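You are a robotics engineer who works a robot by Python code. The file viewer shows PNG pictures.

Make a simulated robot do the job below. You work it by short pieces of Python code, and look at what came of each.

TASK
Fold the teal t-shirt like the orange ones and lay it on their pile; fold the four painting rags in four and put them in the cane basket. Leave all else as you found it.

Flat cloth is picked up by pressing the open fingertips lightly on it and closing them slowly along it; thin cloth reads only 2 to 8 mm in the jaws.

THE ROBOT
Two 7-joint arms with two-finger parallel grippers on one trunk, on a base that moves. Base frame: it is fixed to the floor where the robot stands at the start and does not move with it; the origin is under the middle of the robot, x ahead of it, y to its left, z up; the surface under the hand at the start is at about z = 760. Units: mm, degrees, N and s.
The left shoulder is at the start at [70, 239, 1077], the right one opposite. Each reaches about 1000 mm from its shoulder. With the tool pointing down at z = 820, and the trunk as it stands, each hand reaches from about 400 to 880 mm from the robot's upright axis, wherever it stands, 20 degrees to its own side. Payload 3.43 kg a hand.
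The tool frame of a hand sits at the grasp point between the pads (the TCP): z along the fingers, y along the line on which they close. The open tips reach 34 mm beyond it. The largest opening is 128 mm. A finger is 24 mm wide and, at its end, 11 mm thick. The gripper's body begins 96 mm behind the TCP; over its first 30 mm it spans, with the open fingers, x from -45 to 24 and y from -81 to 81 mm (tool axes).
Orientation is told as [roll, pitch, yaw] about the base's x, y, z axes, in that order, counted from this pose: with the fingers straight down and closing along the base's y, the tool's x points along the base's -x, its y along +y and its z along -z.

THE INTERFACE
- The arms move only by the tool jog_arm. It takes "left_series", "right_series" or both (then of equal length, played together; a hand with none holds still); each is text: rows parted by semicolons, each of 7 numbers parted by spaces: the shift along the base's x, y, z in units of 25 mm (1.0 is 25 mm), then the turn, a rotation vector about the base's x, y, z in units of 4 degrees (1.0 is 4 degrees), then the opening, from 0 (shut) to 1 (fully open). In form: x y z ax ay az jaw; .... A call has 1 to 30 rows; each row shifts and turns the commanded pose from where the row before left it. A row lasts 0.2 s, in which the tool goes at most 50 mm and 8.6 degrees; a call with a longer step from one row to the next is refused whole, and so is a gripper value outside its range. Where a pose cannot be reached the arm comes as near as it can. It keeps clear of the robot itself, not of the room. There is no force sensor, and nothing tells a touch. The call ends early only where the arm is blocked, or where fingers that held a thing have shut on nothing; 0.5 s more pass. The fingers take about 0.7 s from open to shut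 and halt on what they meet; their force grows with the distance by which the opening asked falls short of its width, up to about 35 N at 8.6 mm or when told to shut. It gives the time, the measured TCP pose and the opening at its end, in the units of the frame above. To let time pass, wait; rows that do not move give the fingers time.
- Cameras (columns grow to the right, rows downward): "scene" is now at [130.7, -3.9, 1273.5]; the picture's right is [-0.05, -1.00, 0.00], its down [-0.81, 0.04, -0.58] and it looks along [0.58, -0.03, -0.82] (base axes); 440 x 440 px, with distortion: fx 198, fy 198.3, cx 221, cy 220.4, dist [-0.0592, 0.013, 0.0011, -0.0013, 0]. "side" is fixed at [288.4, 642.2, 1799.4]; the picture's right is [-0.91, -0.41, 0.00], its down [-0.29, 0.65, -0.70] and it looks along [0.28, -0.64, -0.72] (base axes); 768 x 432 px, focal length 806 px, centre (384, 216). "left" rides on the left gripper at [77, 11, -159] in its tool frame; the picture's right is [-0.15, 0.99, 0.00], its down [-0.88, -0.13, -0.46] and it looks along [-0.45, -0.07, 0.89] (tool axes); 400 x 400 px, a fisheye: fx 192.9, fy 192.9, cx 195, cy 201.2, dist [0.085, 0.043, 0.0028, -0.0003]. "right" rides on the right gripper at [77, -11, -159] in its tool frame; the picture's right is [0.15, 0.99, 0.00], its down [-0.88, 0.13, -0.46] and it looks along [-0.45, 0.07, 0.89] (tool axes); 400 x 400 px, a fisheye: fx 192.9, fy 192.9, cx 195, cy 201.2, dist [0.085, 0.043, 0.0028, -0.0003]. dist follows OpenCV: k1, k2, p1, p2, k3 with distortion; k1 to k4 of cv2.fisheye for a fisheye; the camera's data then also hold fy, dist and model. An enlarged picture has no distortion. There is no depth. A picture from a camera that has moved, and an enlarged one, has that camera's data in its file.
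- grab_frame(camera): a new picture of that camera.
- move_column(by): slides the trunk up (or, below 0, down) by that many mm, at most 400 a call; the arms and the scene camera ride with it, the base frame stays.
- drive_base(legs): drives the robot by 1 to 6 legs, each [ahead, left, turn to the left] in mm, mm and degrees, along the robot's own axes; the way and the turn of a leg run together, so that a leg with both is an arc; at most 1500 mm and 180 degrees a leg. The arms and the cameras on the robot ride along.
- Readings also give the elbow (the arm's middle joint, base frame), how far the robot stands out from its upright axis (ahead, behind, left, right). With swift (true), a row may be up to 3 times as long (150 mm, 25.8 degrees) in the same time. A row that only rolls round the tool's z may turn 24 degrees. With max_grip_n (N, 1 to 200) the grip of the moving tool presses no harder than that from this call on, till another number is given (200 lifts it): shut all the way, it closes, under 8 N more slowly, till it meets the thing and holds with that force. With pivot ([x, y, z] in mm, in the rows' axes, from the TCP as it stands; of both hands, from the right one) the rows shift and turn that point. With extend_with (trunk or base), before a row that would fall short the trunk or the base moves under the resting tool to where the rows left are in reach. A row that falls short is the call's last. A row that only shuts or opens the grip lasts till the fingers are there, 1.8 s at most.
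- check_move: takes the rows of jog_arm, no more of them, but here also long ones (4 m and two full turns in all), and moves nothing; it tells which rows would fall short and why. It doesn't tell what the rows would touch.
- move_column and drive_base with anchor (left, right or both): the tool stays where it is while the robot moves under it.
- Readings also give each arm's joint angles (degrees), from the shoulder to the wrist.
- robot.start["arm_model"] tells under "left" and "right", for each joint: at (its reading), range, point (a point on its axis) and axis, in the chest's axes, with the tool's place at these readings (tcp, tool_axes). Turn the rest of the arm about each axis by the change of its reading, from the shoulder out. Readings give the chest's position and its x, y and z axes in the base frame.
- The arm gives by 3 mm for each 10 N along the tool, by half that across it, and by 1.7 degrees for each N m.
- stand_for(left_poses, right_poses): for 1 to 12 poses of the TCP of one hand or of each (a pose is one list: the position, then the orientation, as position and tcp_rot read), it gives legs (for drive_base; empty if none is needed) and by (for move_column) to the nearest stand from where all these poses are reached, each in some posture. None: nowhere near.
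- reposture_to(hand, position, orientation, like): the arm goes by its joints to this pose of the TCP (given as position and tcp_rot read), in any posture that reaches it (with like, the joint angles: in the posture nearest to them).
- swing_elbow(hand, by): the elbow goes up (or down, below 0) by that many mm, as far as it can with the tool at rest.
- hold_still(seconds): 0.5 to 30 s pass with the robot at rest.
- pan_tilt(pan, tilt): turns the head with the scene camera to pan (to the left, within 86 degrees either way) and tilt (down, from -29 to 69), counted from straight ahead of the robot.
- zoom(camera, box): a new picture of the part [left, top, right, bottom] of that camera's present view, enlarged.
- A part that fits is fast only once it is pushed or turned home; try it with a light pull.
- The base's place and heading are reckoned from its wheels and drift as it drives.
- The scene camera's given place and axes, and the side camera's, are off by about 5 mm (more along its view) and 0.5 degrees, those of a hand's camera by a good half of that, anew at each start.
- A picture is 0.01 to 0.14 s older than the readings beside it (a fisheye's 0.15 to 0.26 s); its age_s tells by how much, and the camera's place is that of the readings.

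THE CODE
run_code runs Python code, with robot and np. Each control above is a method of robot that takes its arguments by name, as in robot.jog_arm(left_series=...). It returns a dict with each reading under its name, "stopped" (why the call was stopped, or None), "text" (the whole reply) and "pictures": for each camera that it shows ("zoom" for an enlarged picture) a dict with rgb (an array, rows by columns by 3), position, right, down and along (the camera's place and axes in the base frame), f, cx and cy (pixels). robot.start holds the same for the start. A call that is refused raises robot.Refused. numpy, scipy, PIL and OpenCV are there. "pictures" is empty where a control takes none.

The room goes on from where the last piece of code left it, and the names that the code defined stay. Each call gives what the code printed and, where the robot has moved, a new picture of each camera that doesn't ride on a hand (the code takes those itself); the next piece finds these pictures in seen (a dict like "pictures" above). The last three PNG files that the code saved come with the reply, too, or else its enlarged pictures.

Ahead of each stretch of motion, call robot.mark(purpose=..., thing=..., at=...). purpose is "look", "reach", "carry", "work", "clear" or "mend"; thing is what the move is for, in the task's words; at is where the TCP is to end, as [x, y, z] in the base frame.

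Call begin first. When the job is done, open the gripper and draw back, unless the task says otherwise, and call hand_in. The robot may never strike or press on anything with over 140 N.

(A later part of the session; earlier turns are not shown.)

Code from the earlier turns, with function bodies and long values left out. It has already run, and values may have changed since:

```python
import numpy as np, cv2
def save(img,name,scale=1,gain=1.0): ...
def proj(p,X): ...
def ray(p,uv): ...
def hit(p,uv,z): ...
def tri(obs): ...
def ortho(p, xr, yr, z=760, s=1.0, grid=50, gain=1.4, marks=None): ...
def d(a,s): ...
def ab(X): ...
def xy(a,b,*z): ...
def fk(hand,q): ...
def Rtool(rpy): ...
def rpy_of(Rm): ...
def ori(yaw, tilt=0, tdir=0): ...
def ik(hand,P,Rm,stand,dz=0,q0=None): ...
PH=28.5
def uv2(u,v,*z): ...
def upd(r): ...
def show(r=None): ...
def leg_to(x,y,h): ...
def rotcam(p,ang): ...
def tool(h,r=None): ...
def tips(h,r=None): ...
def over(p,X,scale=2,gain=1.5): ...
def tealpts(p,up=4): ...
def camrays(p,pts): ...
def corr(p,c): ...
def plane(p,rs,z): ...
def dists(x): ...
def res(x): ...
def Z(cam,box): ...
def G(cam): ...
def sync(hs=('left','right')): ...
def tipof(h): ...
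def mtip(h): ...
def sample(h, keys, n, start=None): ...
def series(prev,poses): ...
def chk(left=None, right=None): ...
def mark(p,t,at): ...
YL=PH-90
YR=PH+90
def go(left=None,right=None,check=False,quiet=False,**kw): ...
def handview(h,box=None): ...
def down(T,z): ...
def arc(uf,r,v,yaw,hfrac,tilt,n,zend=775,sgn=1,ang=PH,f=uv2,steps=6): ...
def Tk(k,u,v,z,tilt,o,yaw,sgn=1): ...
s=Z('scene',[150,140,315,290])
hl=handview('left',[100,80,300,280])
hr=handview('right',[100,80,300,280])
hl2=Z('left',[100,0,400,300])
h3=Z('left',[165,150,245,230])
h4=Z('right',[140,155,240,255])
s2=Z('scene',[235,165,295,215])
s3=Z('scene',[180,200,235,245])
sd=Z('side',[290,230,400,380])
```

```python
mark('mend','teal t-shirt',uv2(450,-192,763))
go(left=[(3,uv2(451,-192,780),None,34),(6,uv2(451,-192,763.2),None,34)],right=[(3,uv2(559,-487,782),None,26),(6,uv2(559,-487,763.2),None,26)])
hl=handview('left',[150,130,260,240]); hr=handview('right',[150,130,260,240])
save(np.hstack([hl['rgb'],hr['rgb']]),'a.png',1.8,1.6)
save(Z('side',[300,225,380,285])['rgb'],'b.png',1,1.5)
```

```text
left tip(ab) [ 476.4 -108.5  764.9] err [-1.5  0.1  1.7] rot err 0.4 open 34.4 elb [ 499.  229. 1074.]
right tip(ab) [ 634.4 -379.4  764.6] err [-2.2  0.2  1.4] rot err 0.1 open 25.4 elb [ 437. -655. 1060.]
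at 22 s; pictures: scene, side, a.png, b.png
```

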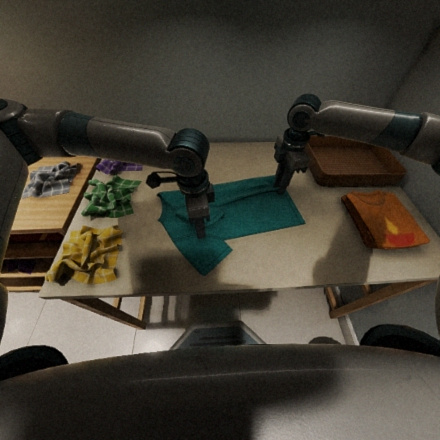

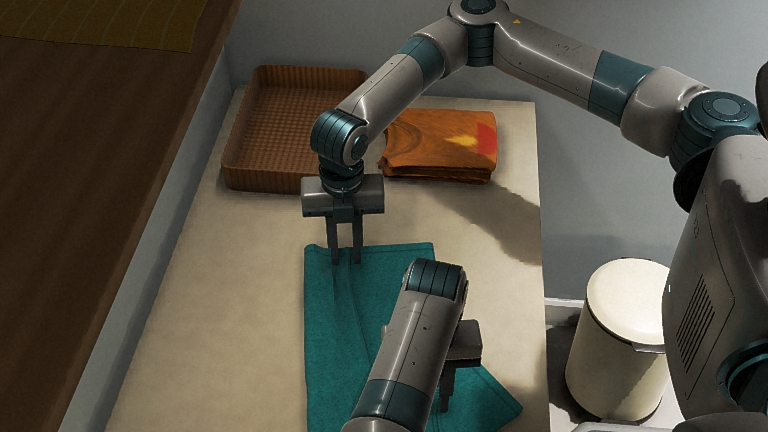

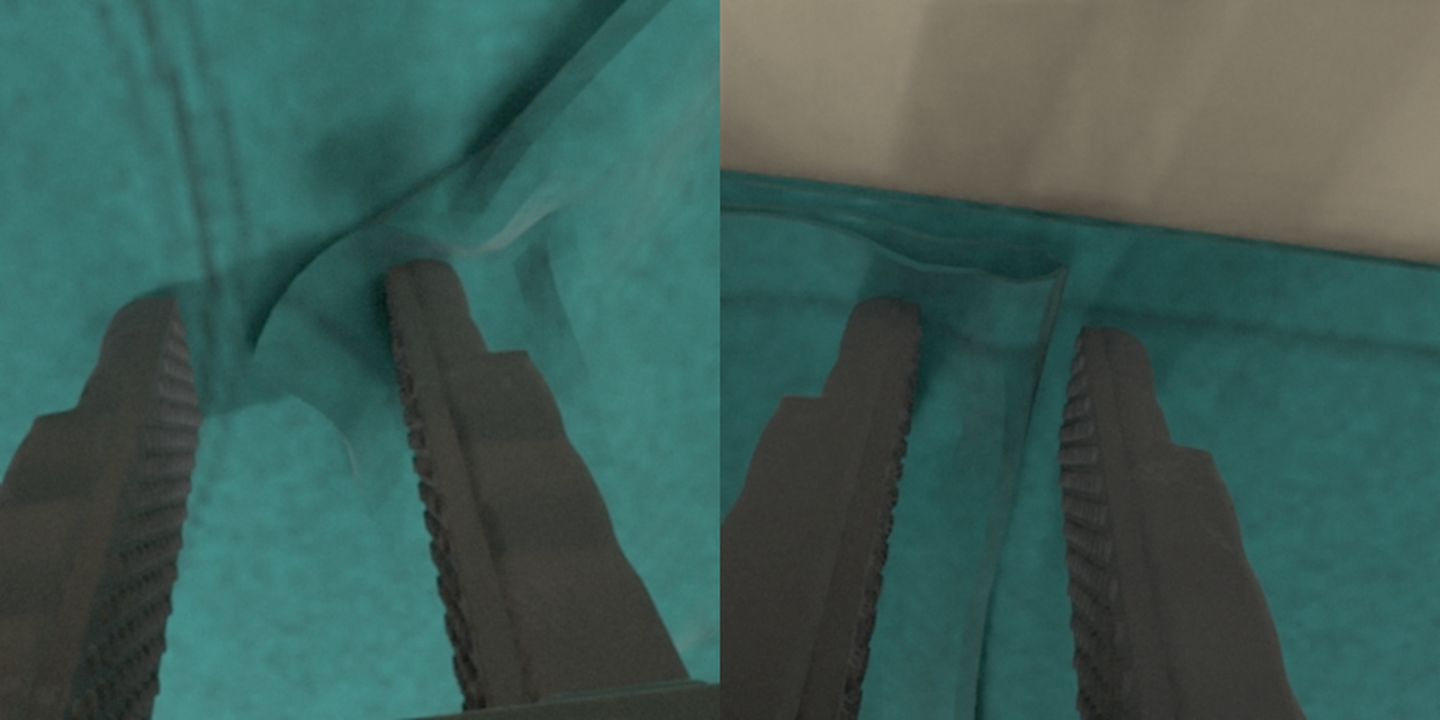

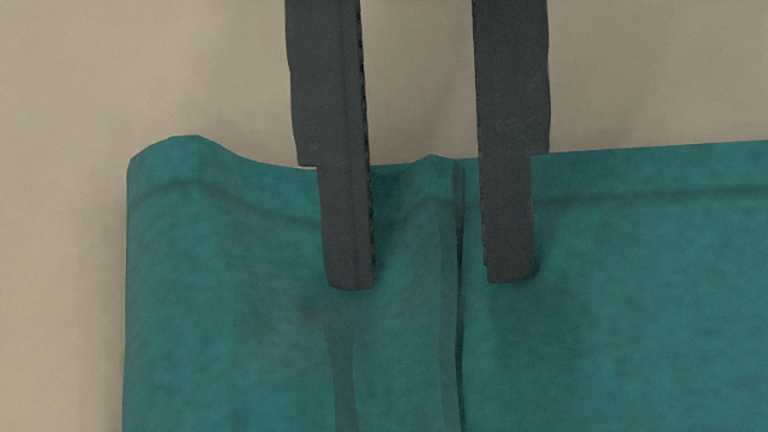

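```python
go(left=[(1,uv2(454,-192,762.6),None,34),(7,uv2(465,-192,762.6),None,0),(8,None,None,0)],right=[(1,uv2(561,-487,762.6),None,26),(7,uv2(569,-487,762.6),None,0),(8,None,None,0)])
hl=handview('left',[150,130,260,240]); hr=handview('right',[150,130,260,240])
save(np.hstack([hl['rgb'],hr['rgb']]),'a.png',1.8,1.6)
save(Z('side',[300,225,380,285])['rgb'],'b.png',1,1.5)
```

```text
left tip(ab) [ 490.  -105.9  764.6] err [-1.8  0.1  2. ] rot err 0.2 open 2.6 elb [ 498.  231. 1074.]
right tip(ab) [ 643.6 -377.5  764.5] err [-2.8  0.2  1.9] rot err 0.2 open 2.5 elb [ 441. -650. 1063.]
at 24 s; pictures: scene, side, a.png, b.png
```

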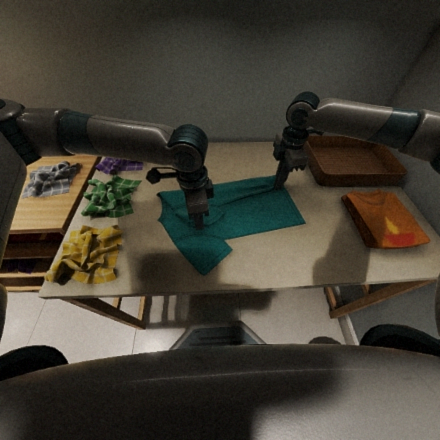

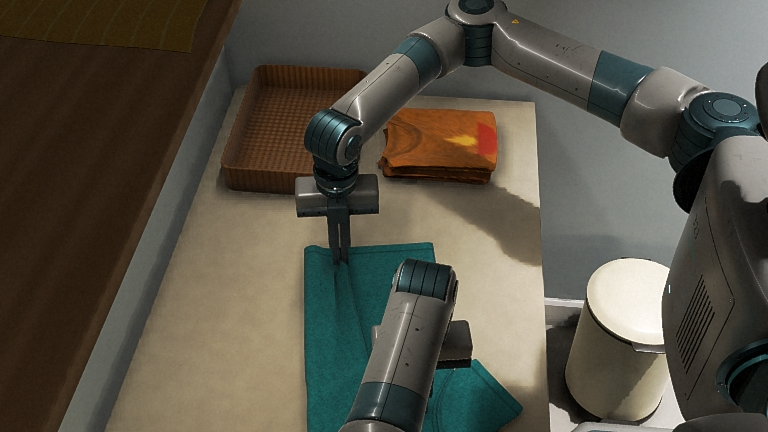

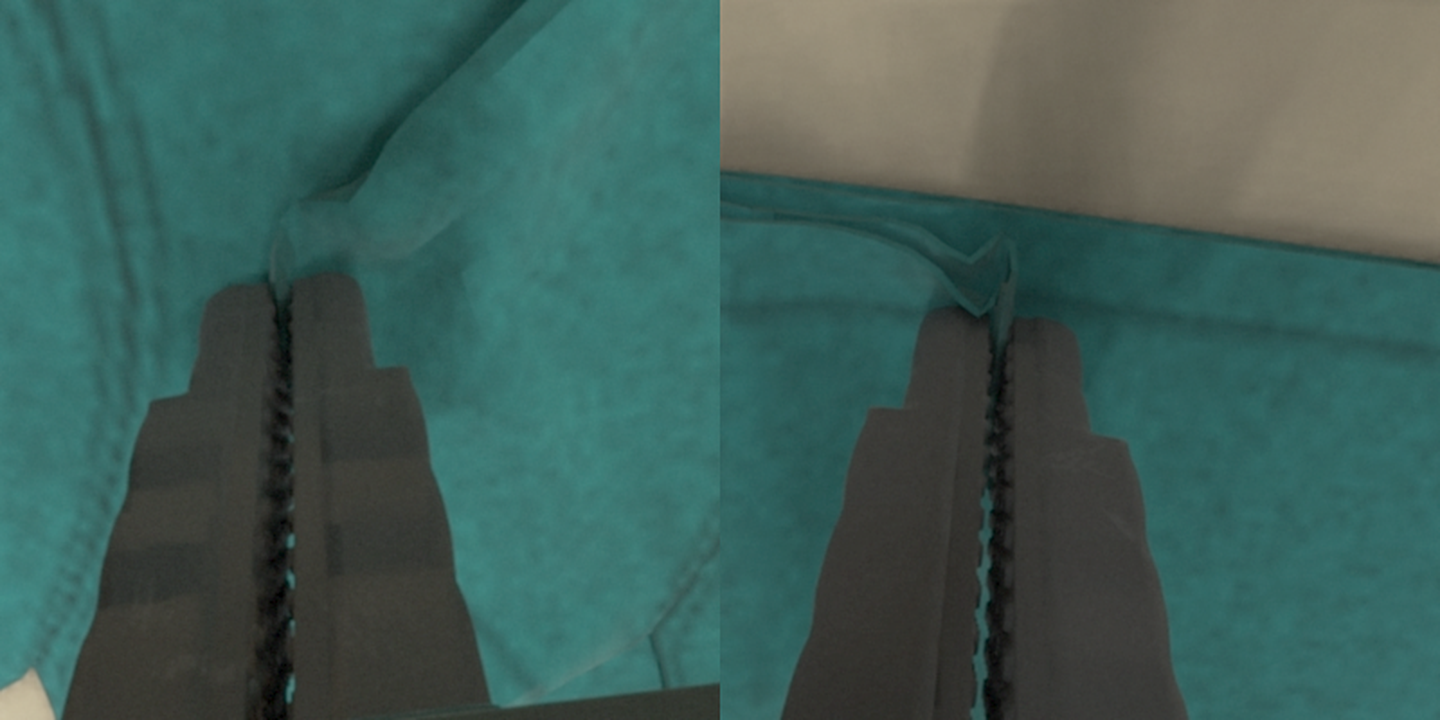

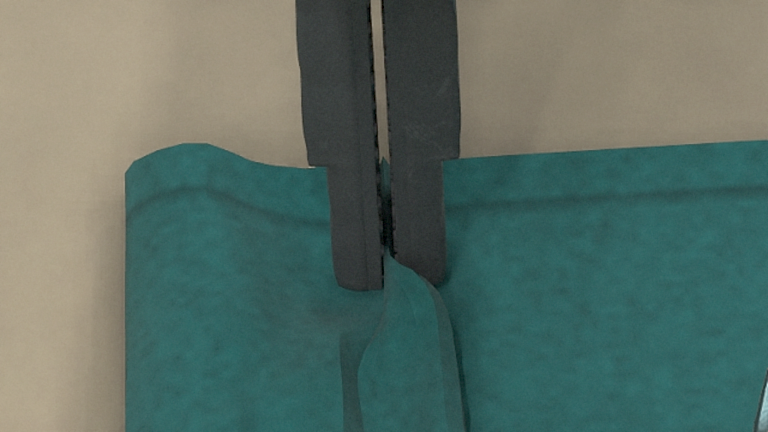

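```python
go(left=[(4,uv2(540,-192,835),None,0),(8,uv2(630,-192,905),None,0),(12,uv2(705,-192,860),None,0)],
   right=[(4,uv2(595,-488,797),None,0),(8,uv2(638,-490,830),None,0),(12,uv2(686,-490,795),None,0)])
s=Z('scene',[150,130,315,290]); save(s['rgb'],'a.png',2,1.6)
save(Z('side',[220,220,560,432])['rgb'],'b.png',1.3,1.4)
hl=handview('left',[100,80,300,280]); hr=handview('right',[100,80,300,280])
save(np.hstack([hl['rgb'],hr['rgb']]),'c.png',1.6,1.5)
```

```text
left tip(ab) [725.9 -63.  860.6] err [-2.2  0.5  0.6] rot err 0.2 open 2.6 elb [ 505.  200. 1121.]
right tip(ab) [ 759.6 -360.   796.1] err [-2.4  0.1  1.1] rot err 0.3 open 2.5 elb [ 489. -570. 1077.]
at 28 s; pictures: scene, side, a.png, b.png, c.png
```

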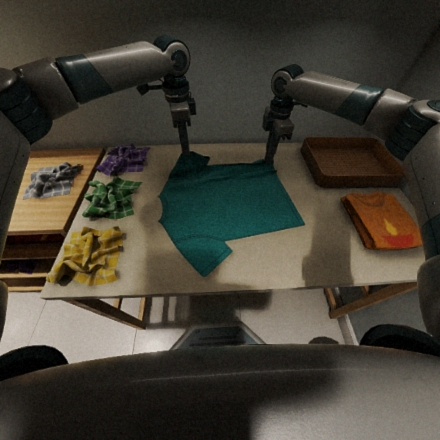

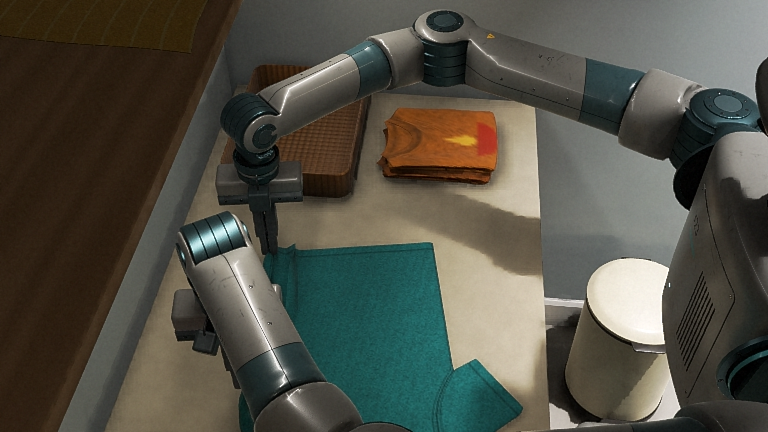

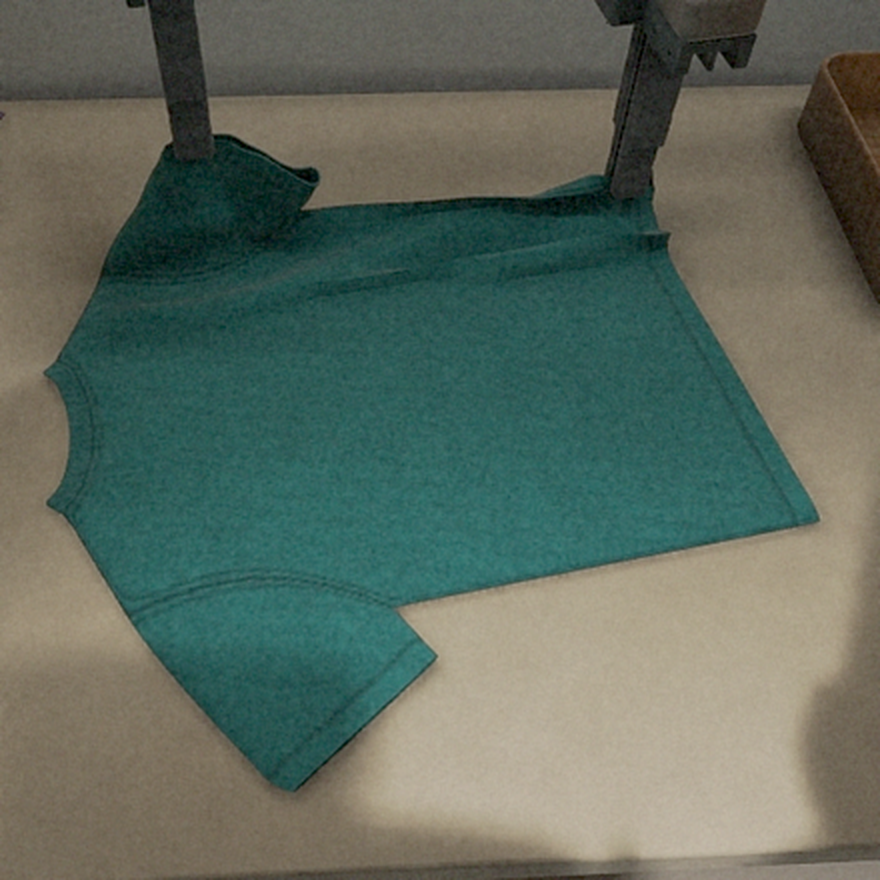

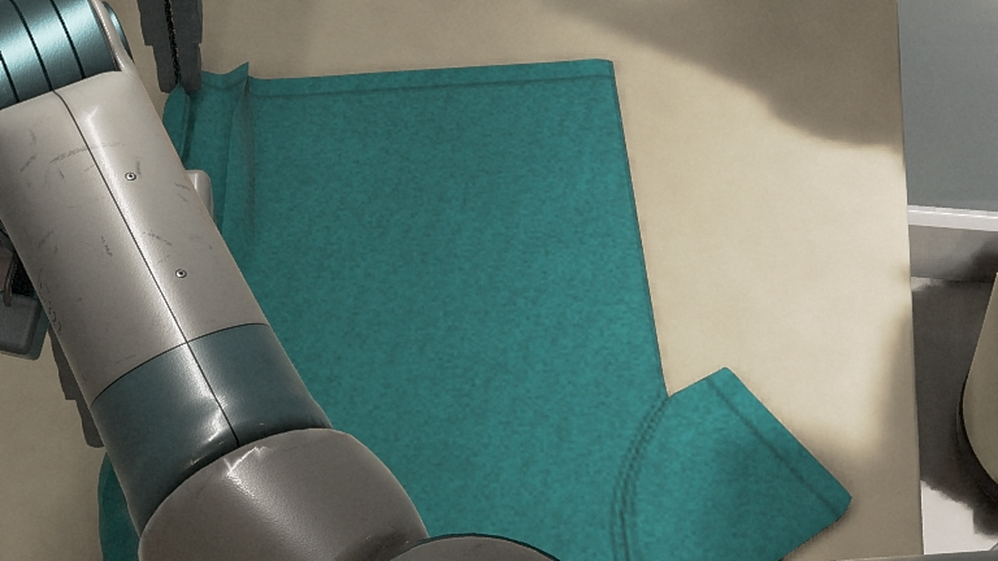

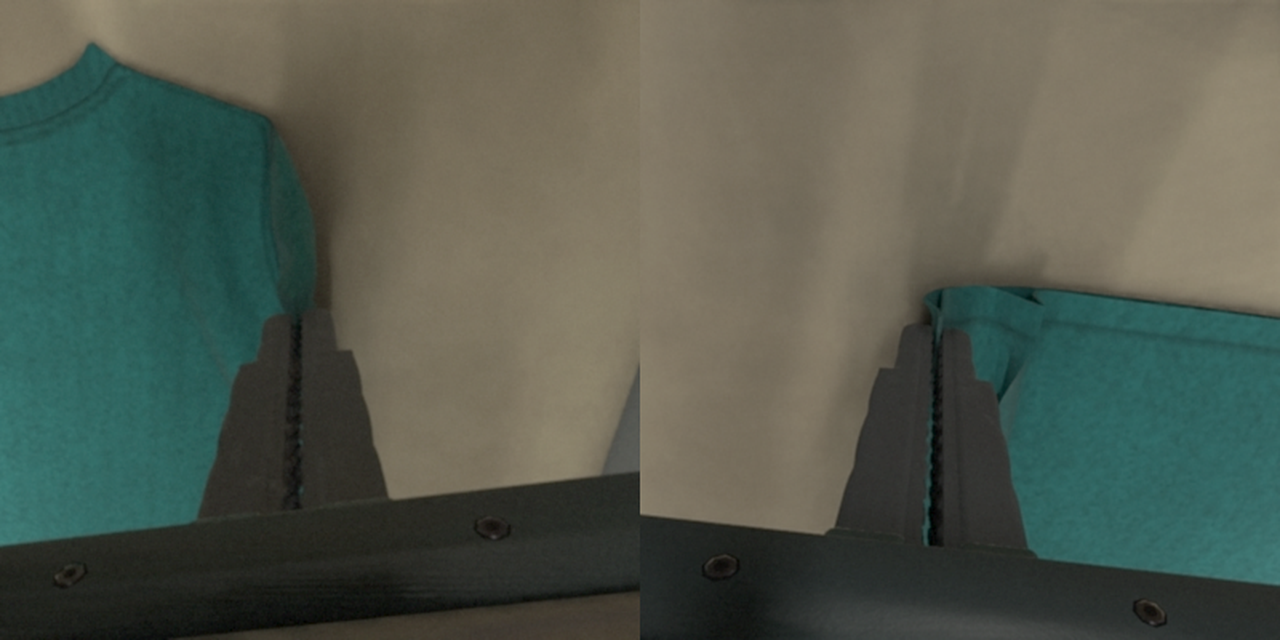

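```python
mark('work','teal t-shirt',uv2(524,-192,775))
go(left=[(4,uv2(645,-192,872),ori(YL,12,PH),0),(8,uv2(570,-192,835),ori(YL,28,PH),0),(12,uv2(526,-192,774),ori(YL,40,PH),0)],
   right=[(4,uv2(660,-490,808),ori(YR,12,PH),0),(8,uv2(628,-490,798),ori(YR,28,PH),0),(12,uv2(608,-490,774),ori(YR,40,PH),0)])
s=Z('scene',[150,130,315,290]); sd=Z('side',[220,220,560,432])
hl=handview('left',[100,40,330,270]); hr=handview('right',[100,80,300,280])
save(np.hstack([hl['rgb'],hr['rgb']]),'c.png',1.6,1.5)
save(sd['rgb'],'b.png',1.3,1.4)
save(np.vstack([ortho(rotcam(q,PH),(500,700),(-540,-40),z=766,s=2,grid=20) for q in (hl,sd)]),'a.png')
```

```text
left tip(ab) [549.8 -95.4 774.4] err [-1.9 -0.2  0.4] rot err 0.3 open 2.6 elb [ 516.  168. 1080.]
right tip(ab) [ 683.5 -374.2  774.8] err [-1.7 -0.2  0.8] rot err 0.5 open 2.5 elb [ 378. -713. 1030.]
at 31 s; pictures: scene, side, c.png, b.png, a.png
```

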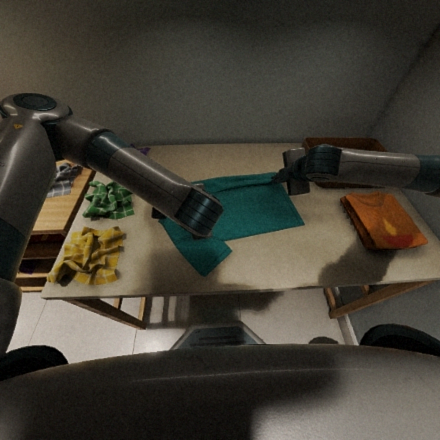

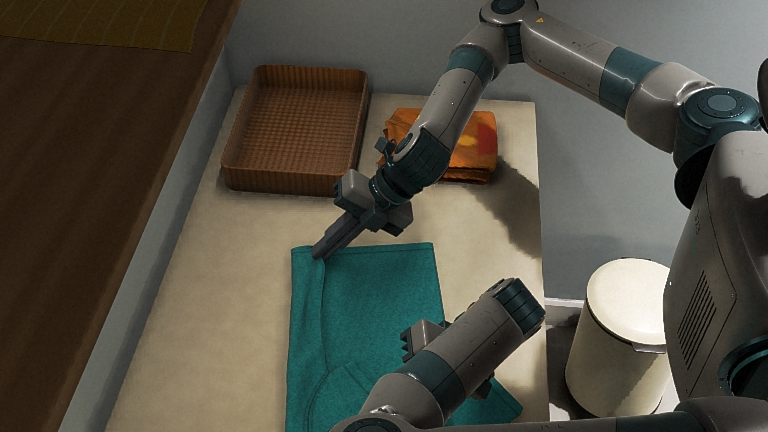

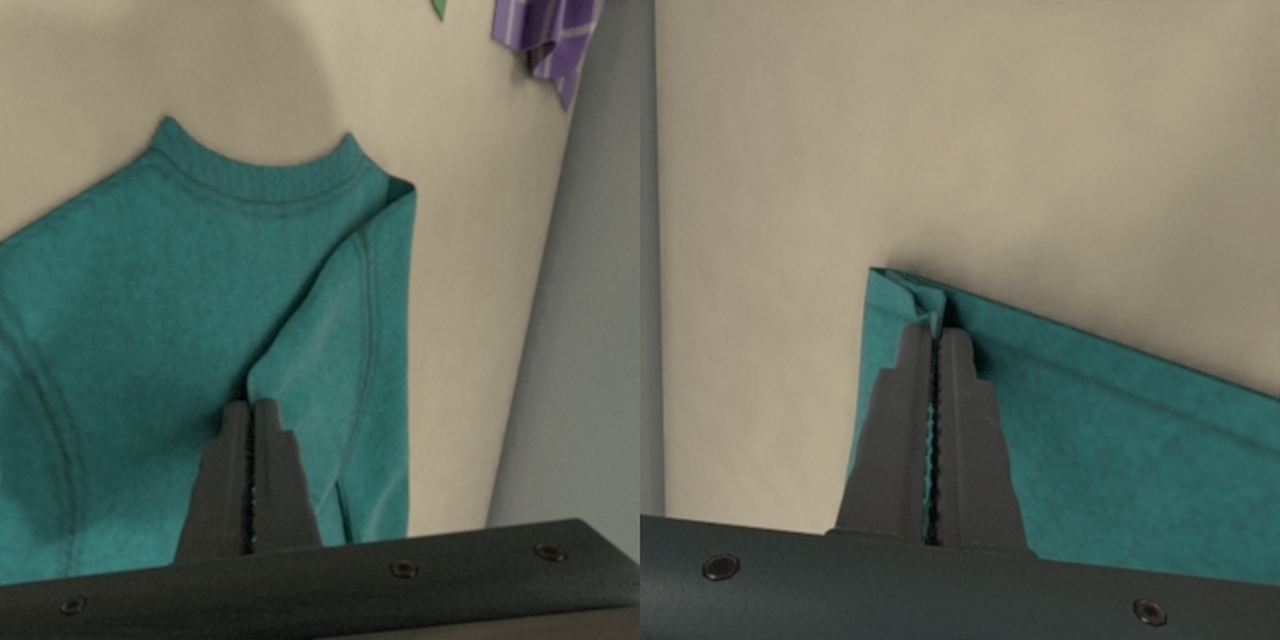

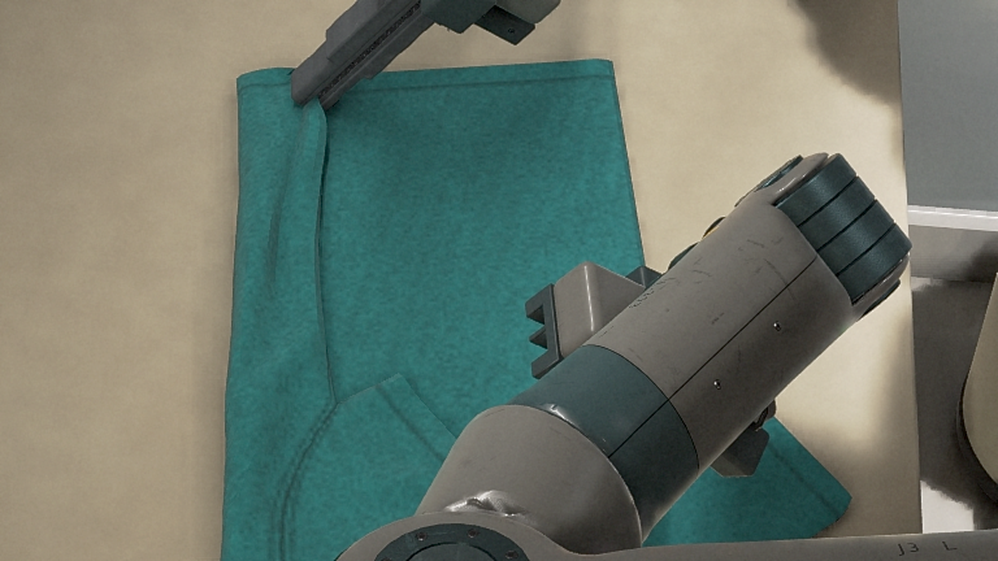

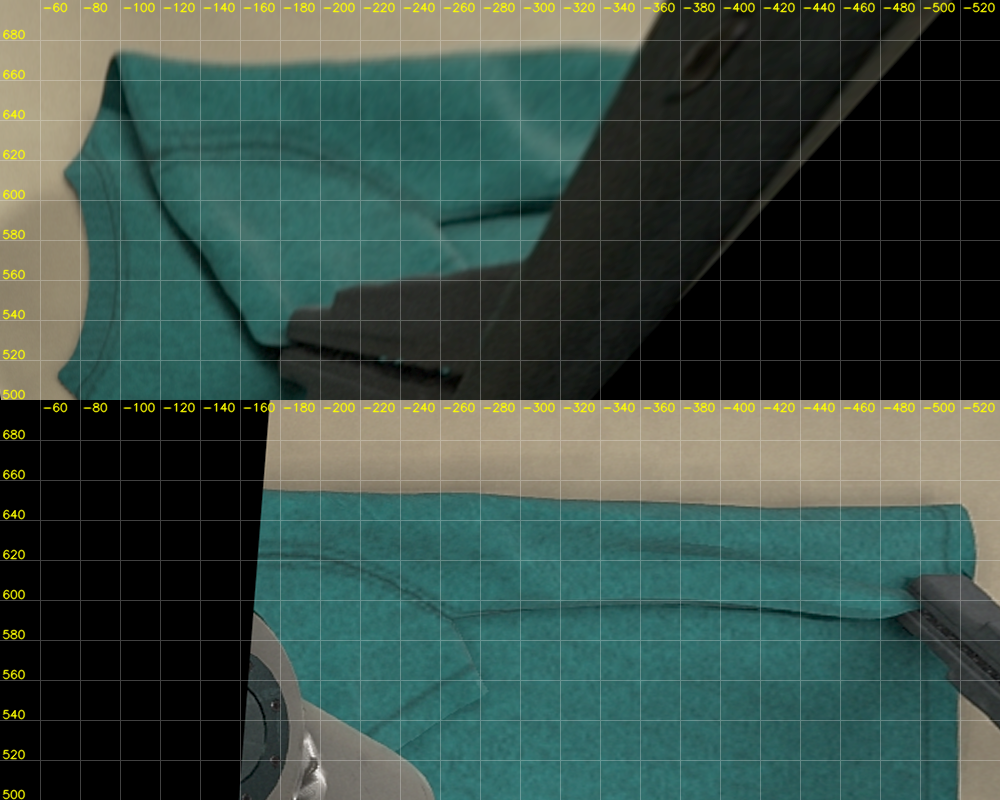

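```python
mark('clear','teal t-shirt',uv2(480,-192,805))
e40=uv2(np.cos(np.radians(40)),0,np.sin(np.radians(40)))
tl0,tr0=tipof('left'),tipof('right')
go(left=[(2,tl0+e40*8,None,20),(6,tl0+e40*8+uv2(-42,0,8),ori(YL,30,PH),22),(8,uv2(465,-190,815),ori(YL,20,PH),28)],
   right=[(2,tr0+e40*8,None,20),(6,tr0+e40*8+uv2(-36,0,8),ori(YR,30,PH),22),(8,uv2(550,-494,812),ori(YR,22,PH),26)],quiet=True)
mark('reach','teal t-shirt',uv2(326,-182,758))
go(left=[(5,uv2(350,-184,810),ori(YL,0,PH),36),(8,uv2(327,-182,778),ori(YL,-4,PH),36)],
   right=[(5,uv2(445,-499,808),ori(YR,2,PH),30),(8,uv2(420,-499,778),ori(YR,-4,PH),30)])
hl=handview('left'); hr=handview('right')
save(np.hstack([over(hl,down(tips('left'),762)),over(hr,down(tips('right'),762))]),'a.png')
s=Z('scene',[150,130,315,290]); save(s['rgb'],'b.png',2,1.6)
```

```text
left tip(ab) [ 351.9 -121.   778.7] err [-2.1 -0.5  0.7] rot err 0.1 open 34.7 elb [ 511.  190. 1057.]
right tip(ab) [ 499.9 -416.3  779.2] err [-1.9 -0.2  1.2] rot err 0.2 open 28.8 elb [ 375. -720. 1078.]
at 35 s; pictures: scene, side, a.png, b.png
```

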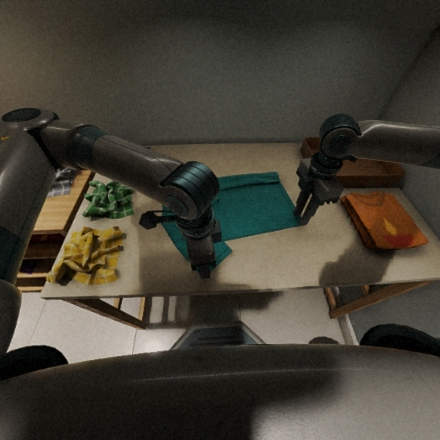

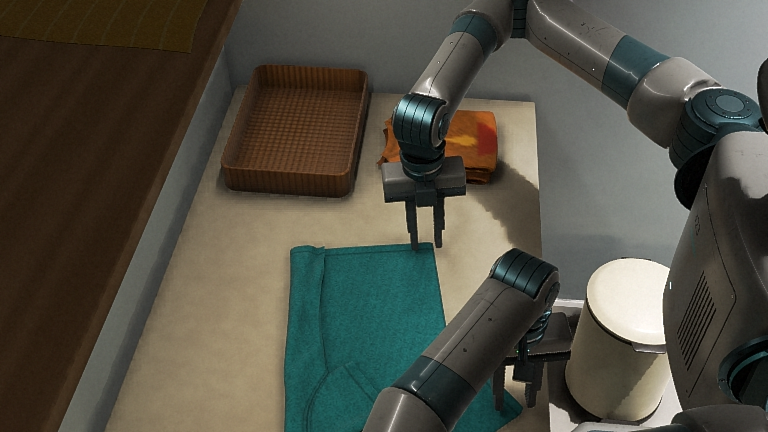

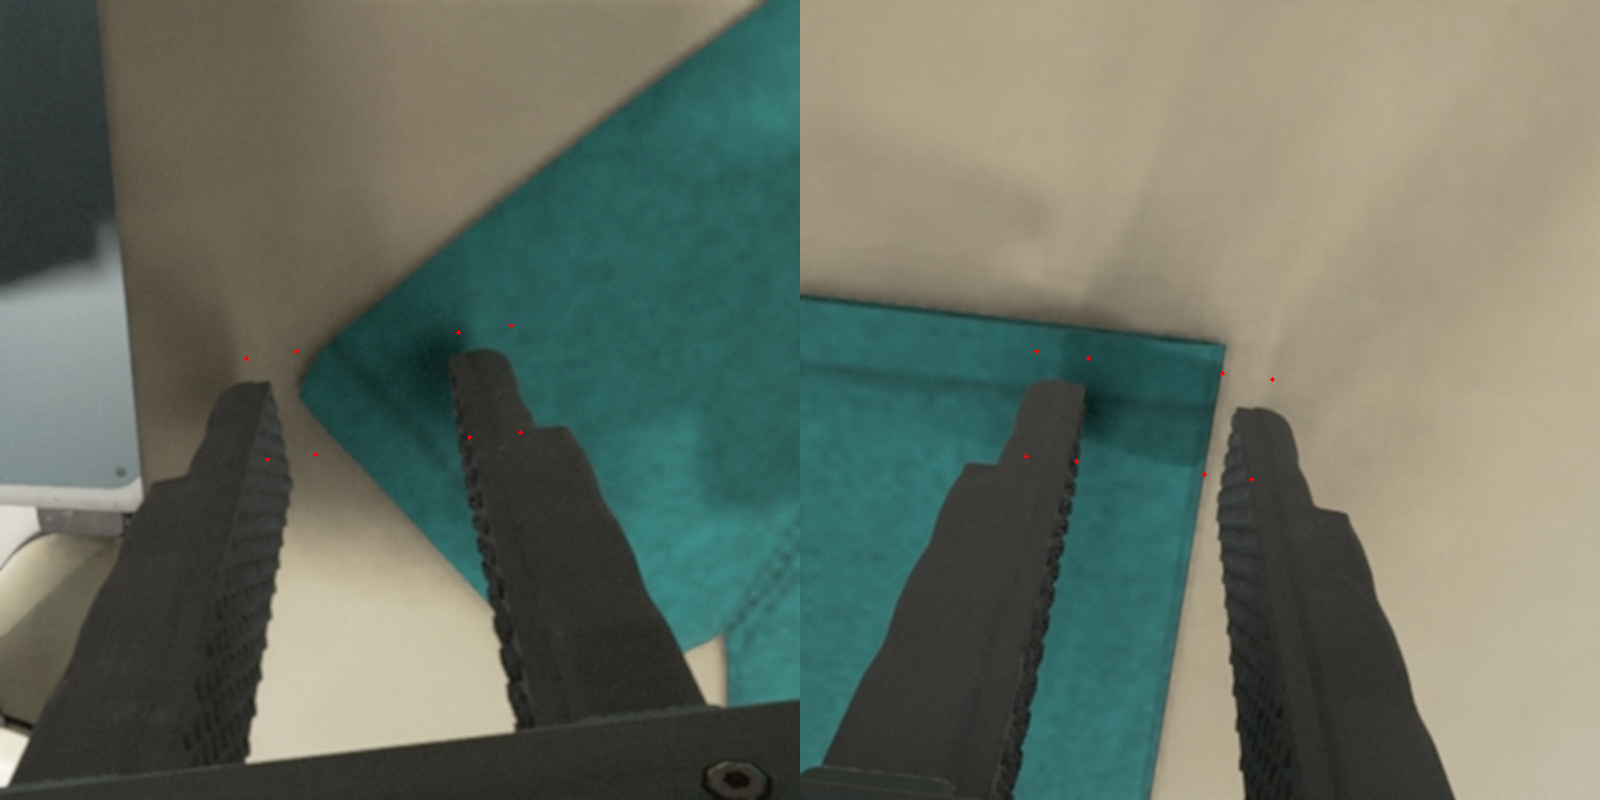

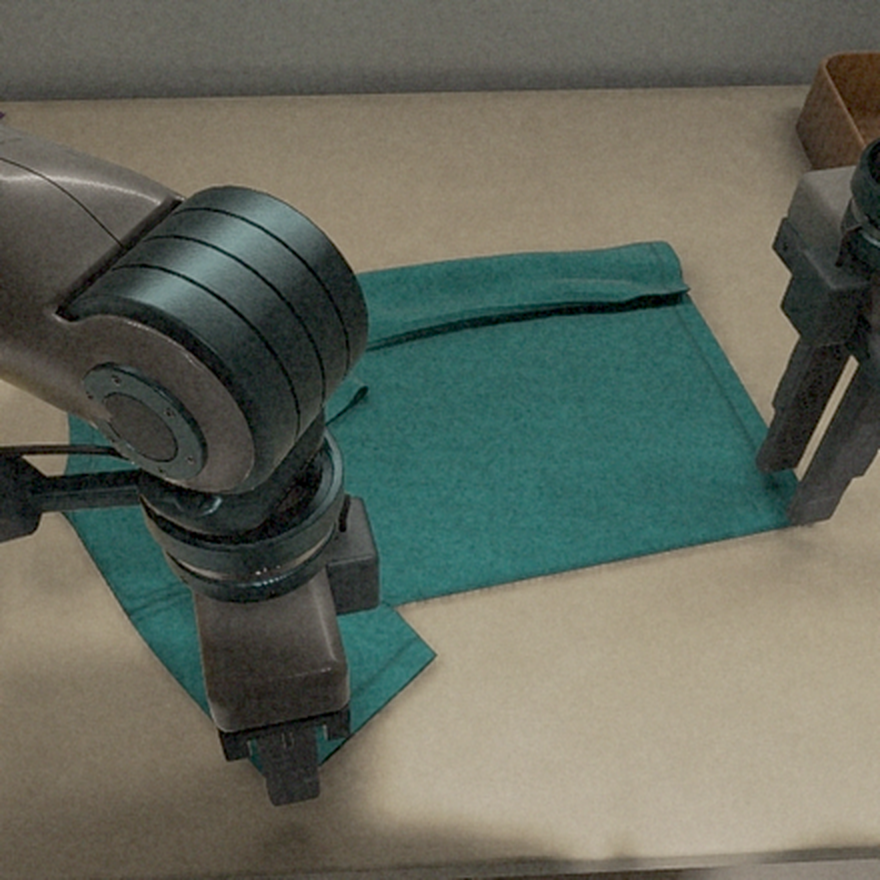

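```python
go(left=[(4,uv2(325,-181,759),ori(YL,4,PH),36),(5,uv2(325,-181,758.3),None,36),(6,uv2(328,-181,758.3),None,36),(12,uv2(341,-181,759),None,0),(13,None,None,0)],
   right=[(4,uv2(417.5,-499,759),ori(YR,4,PH),30),(5,uv2(417.5,-499,758.3),None,30),(6,uv2(420,-499,758.3),None,30),(12,uv2(431,-499,759),None,0),(13,None,None,0)])
hl=handview('left',[150,130,260,240]); hr=handview('right',[150,130,260,240])
save(np.hstack([hl['rgb'],hr['rgb']]),'a.png',1.8,1.6)
save(Z('side',[385,220,465,280])['rgb'],'b.png',1,1.5)
```

```text
left tip(ab) [ 364.7 -117.7  761.9] err [-2.9 -0.9  2.9] rot err 0.3 open 2.4 elb [ 514.  171. 1055.]
right tip(ab) [ 510.  -414.9  761.8] err [-2.3 -0.9  2.8] rot err 0.2 open 2.6 elb [ 362. -730. 1066.]
at 39 s; pictures: scene, side, a.png, b.png
```

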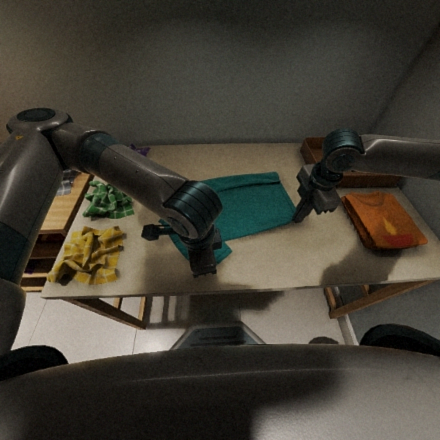

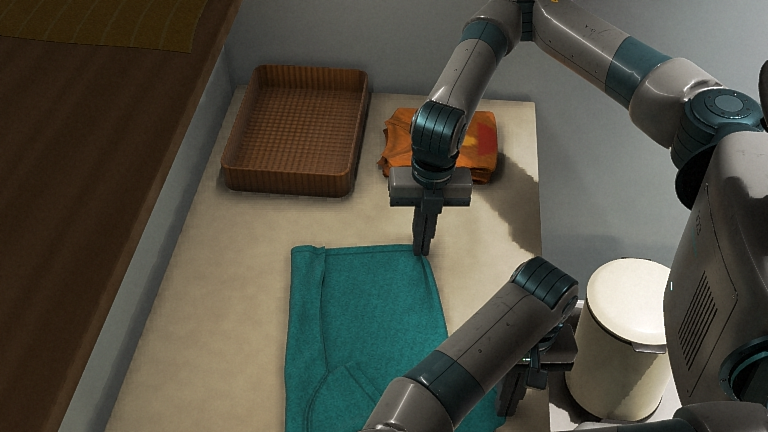

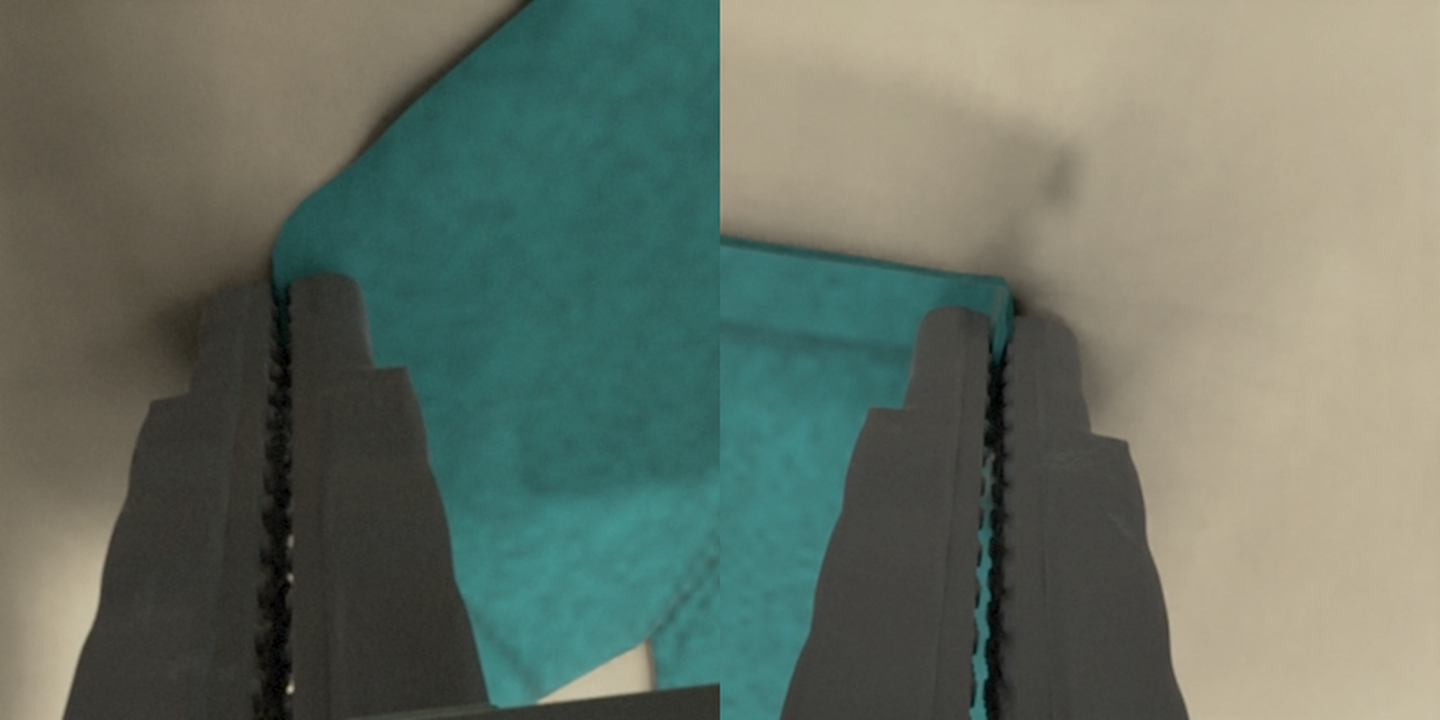

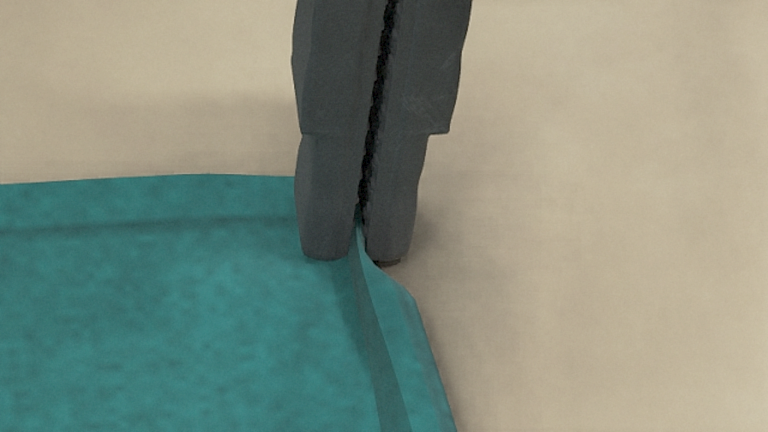

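```python
mark('work','teal t-shirt',uv2(617,-181,782))
go(left=arc(479,138,-181,YL,0.72,40,14,zend=782,sgn=-1),right=arc(476,45,-499,YR,0.8,40,14,zend=774,sgn=-1))
s=Z('scene',[150,130,315,290]); sd=Z('side',[220,220,560,432])
hl=handview('left',[80,60,310,290]); hr=handview('right',[100,80,300,280])
save(np.hstack([hl['rgb'],hr['rgb']]),'c.png',1.6,1.5)
save(s['rgb'],'b.png',2,1.6)
save(np.vstack([ortho(rotcam(q,PH),(450,700),(-540,-40),z=766,s=2,grid=20) for q in (s,sd)]),'a.png')
```

```text
left tip(ab) [637.1 -68.3 782.3] err [-2.3 -0.1  0.3] rot err 0.2 open 2.4 elb [ 517.  143. 1030.]
right tip(ab) [ 599.5 -398.   775.7] err [-1.9  0.3  1.7] rot err 0.2 open 2.6 elb [ 497. -553. 1076.]
at 43 s; pictures: scene, side, c.png, b.png, a.png
```

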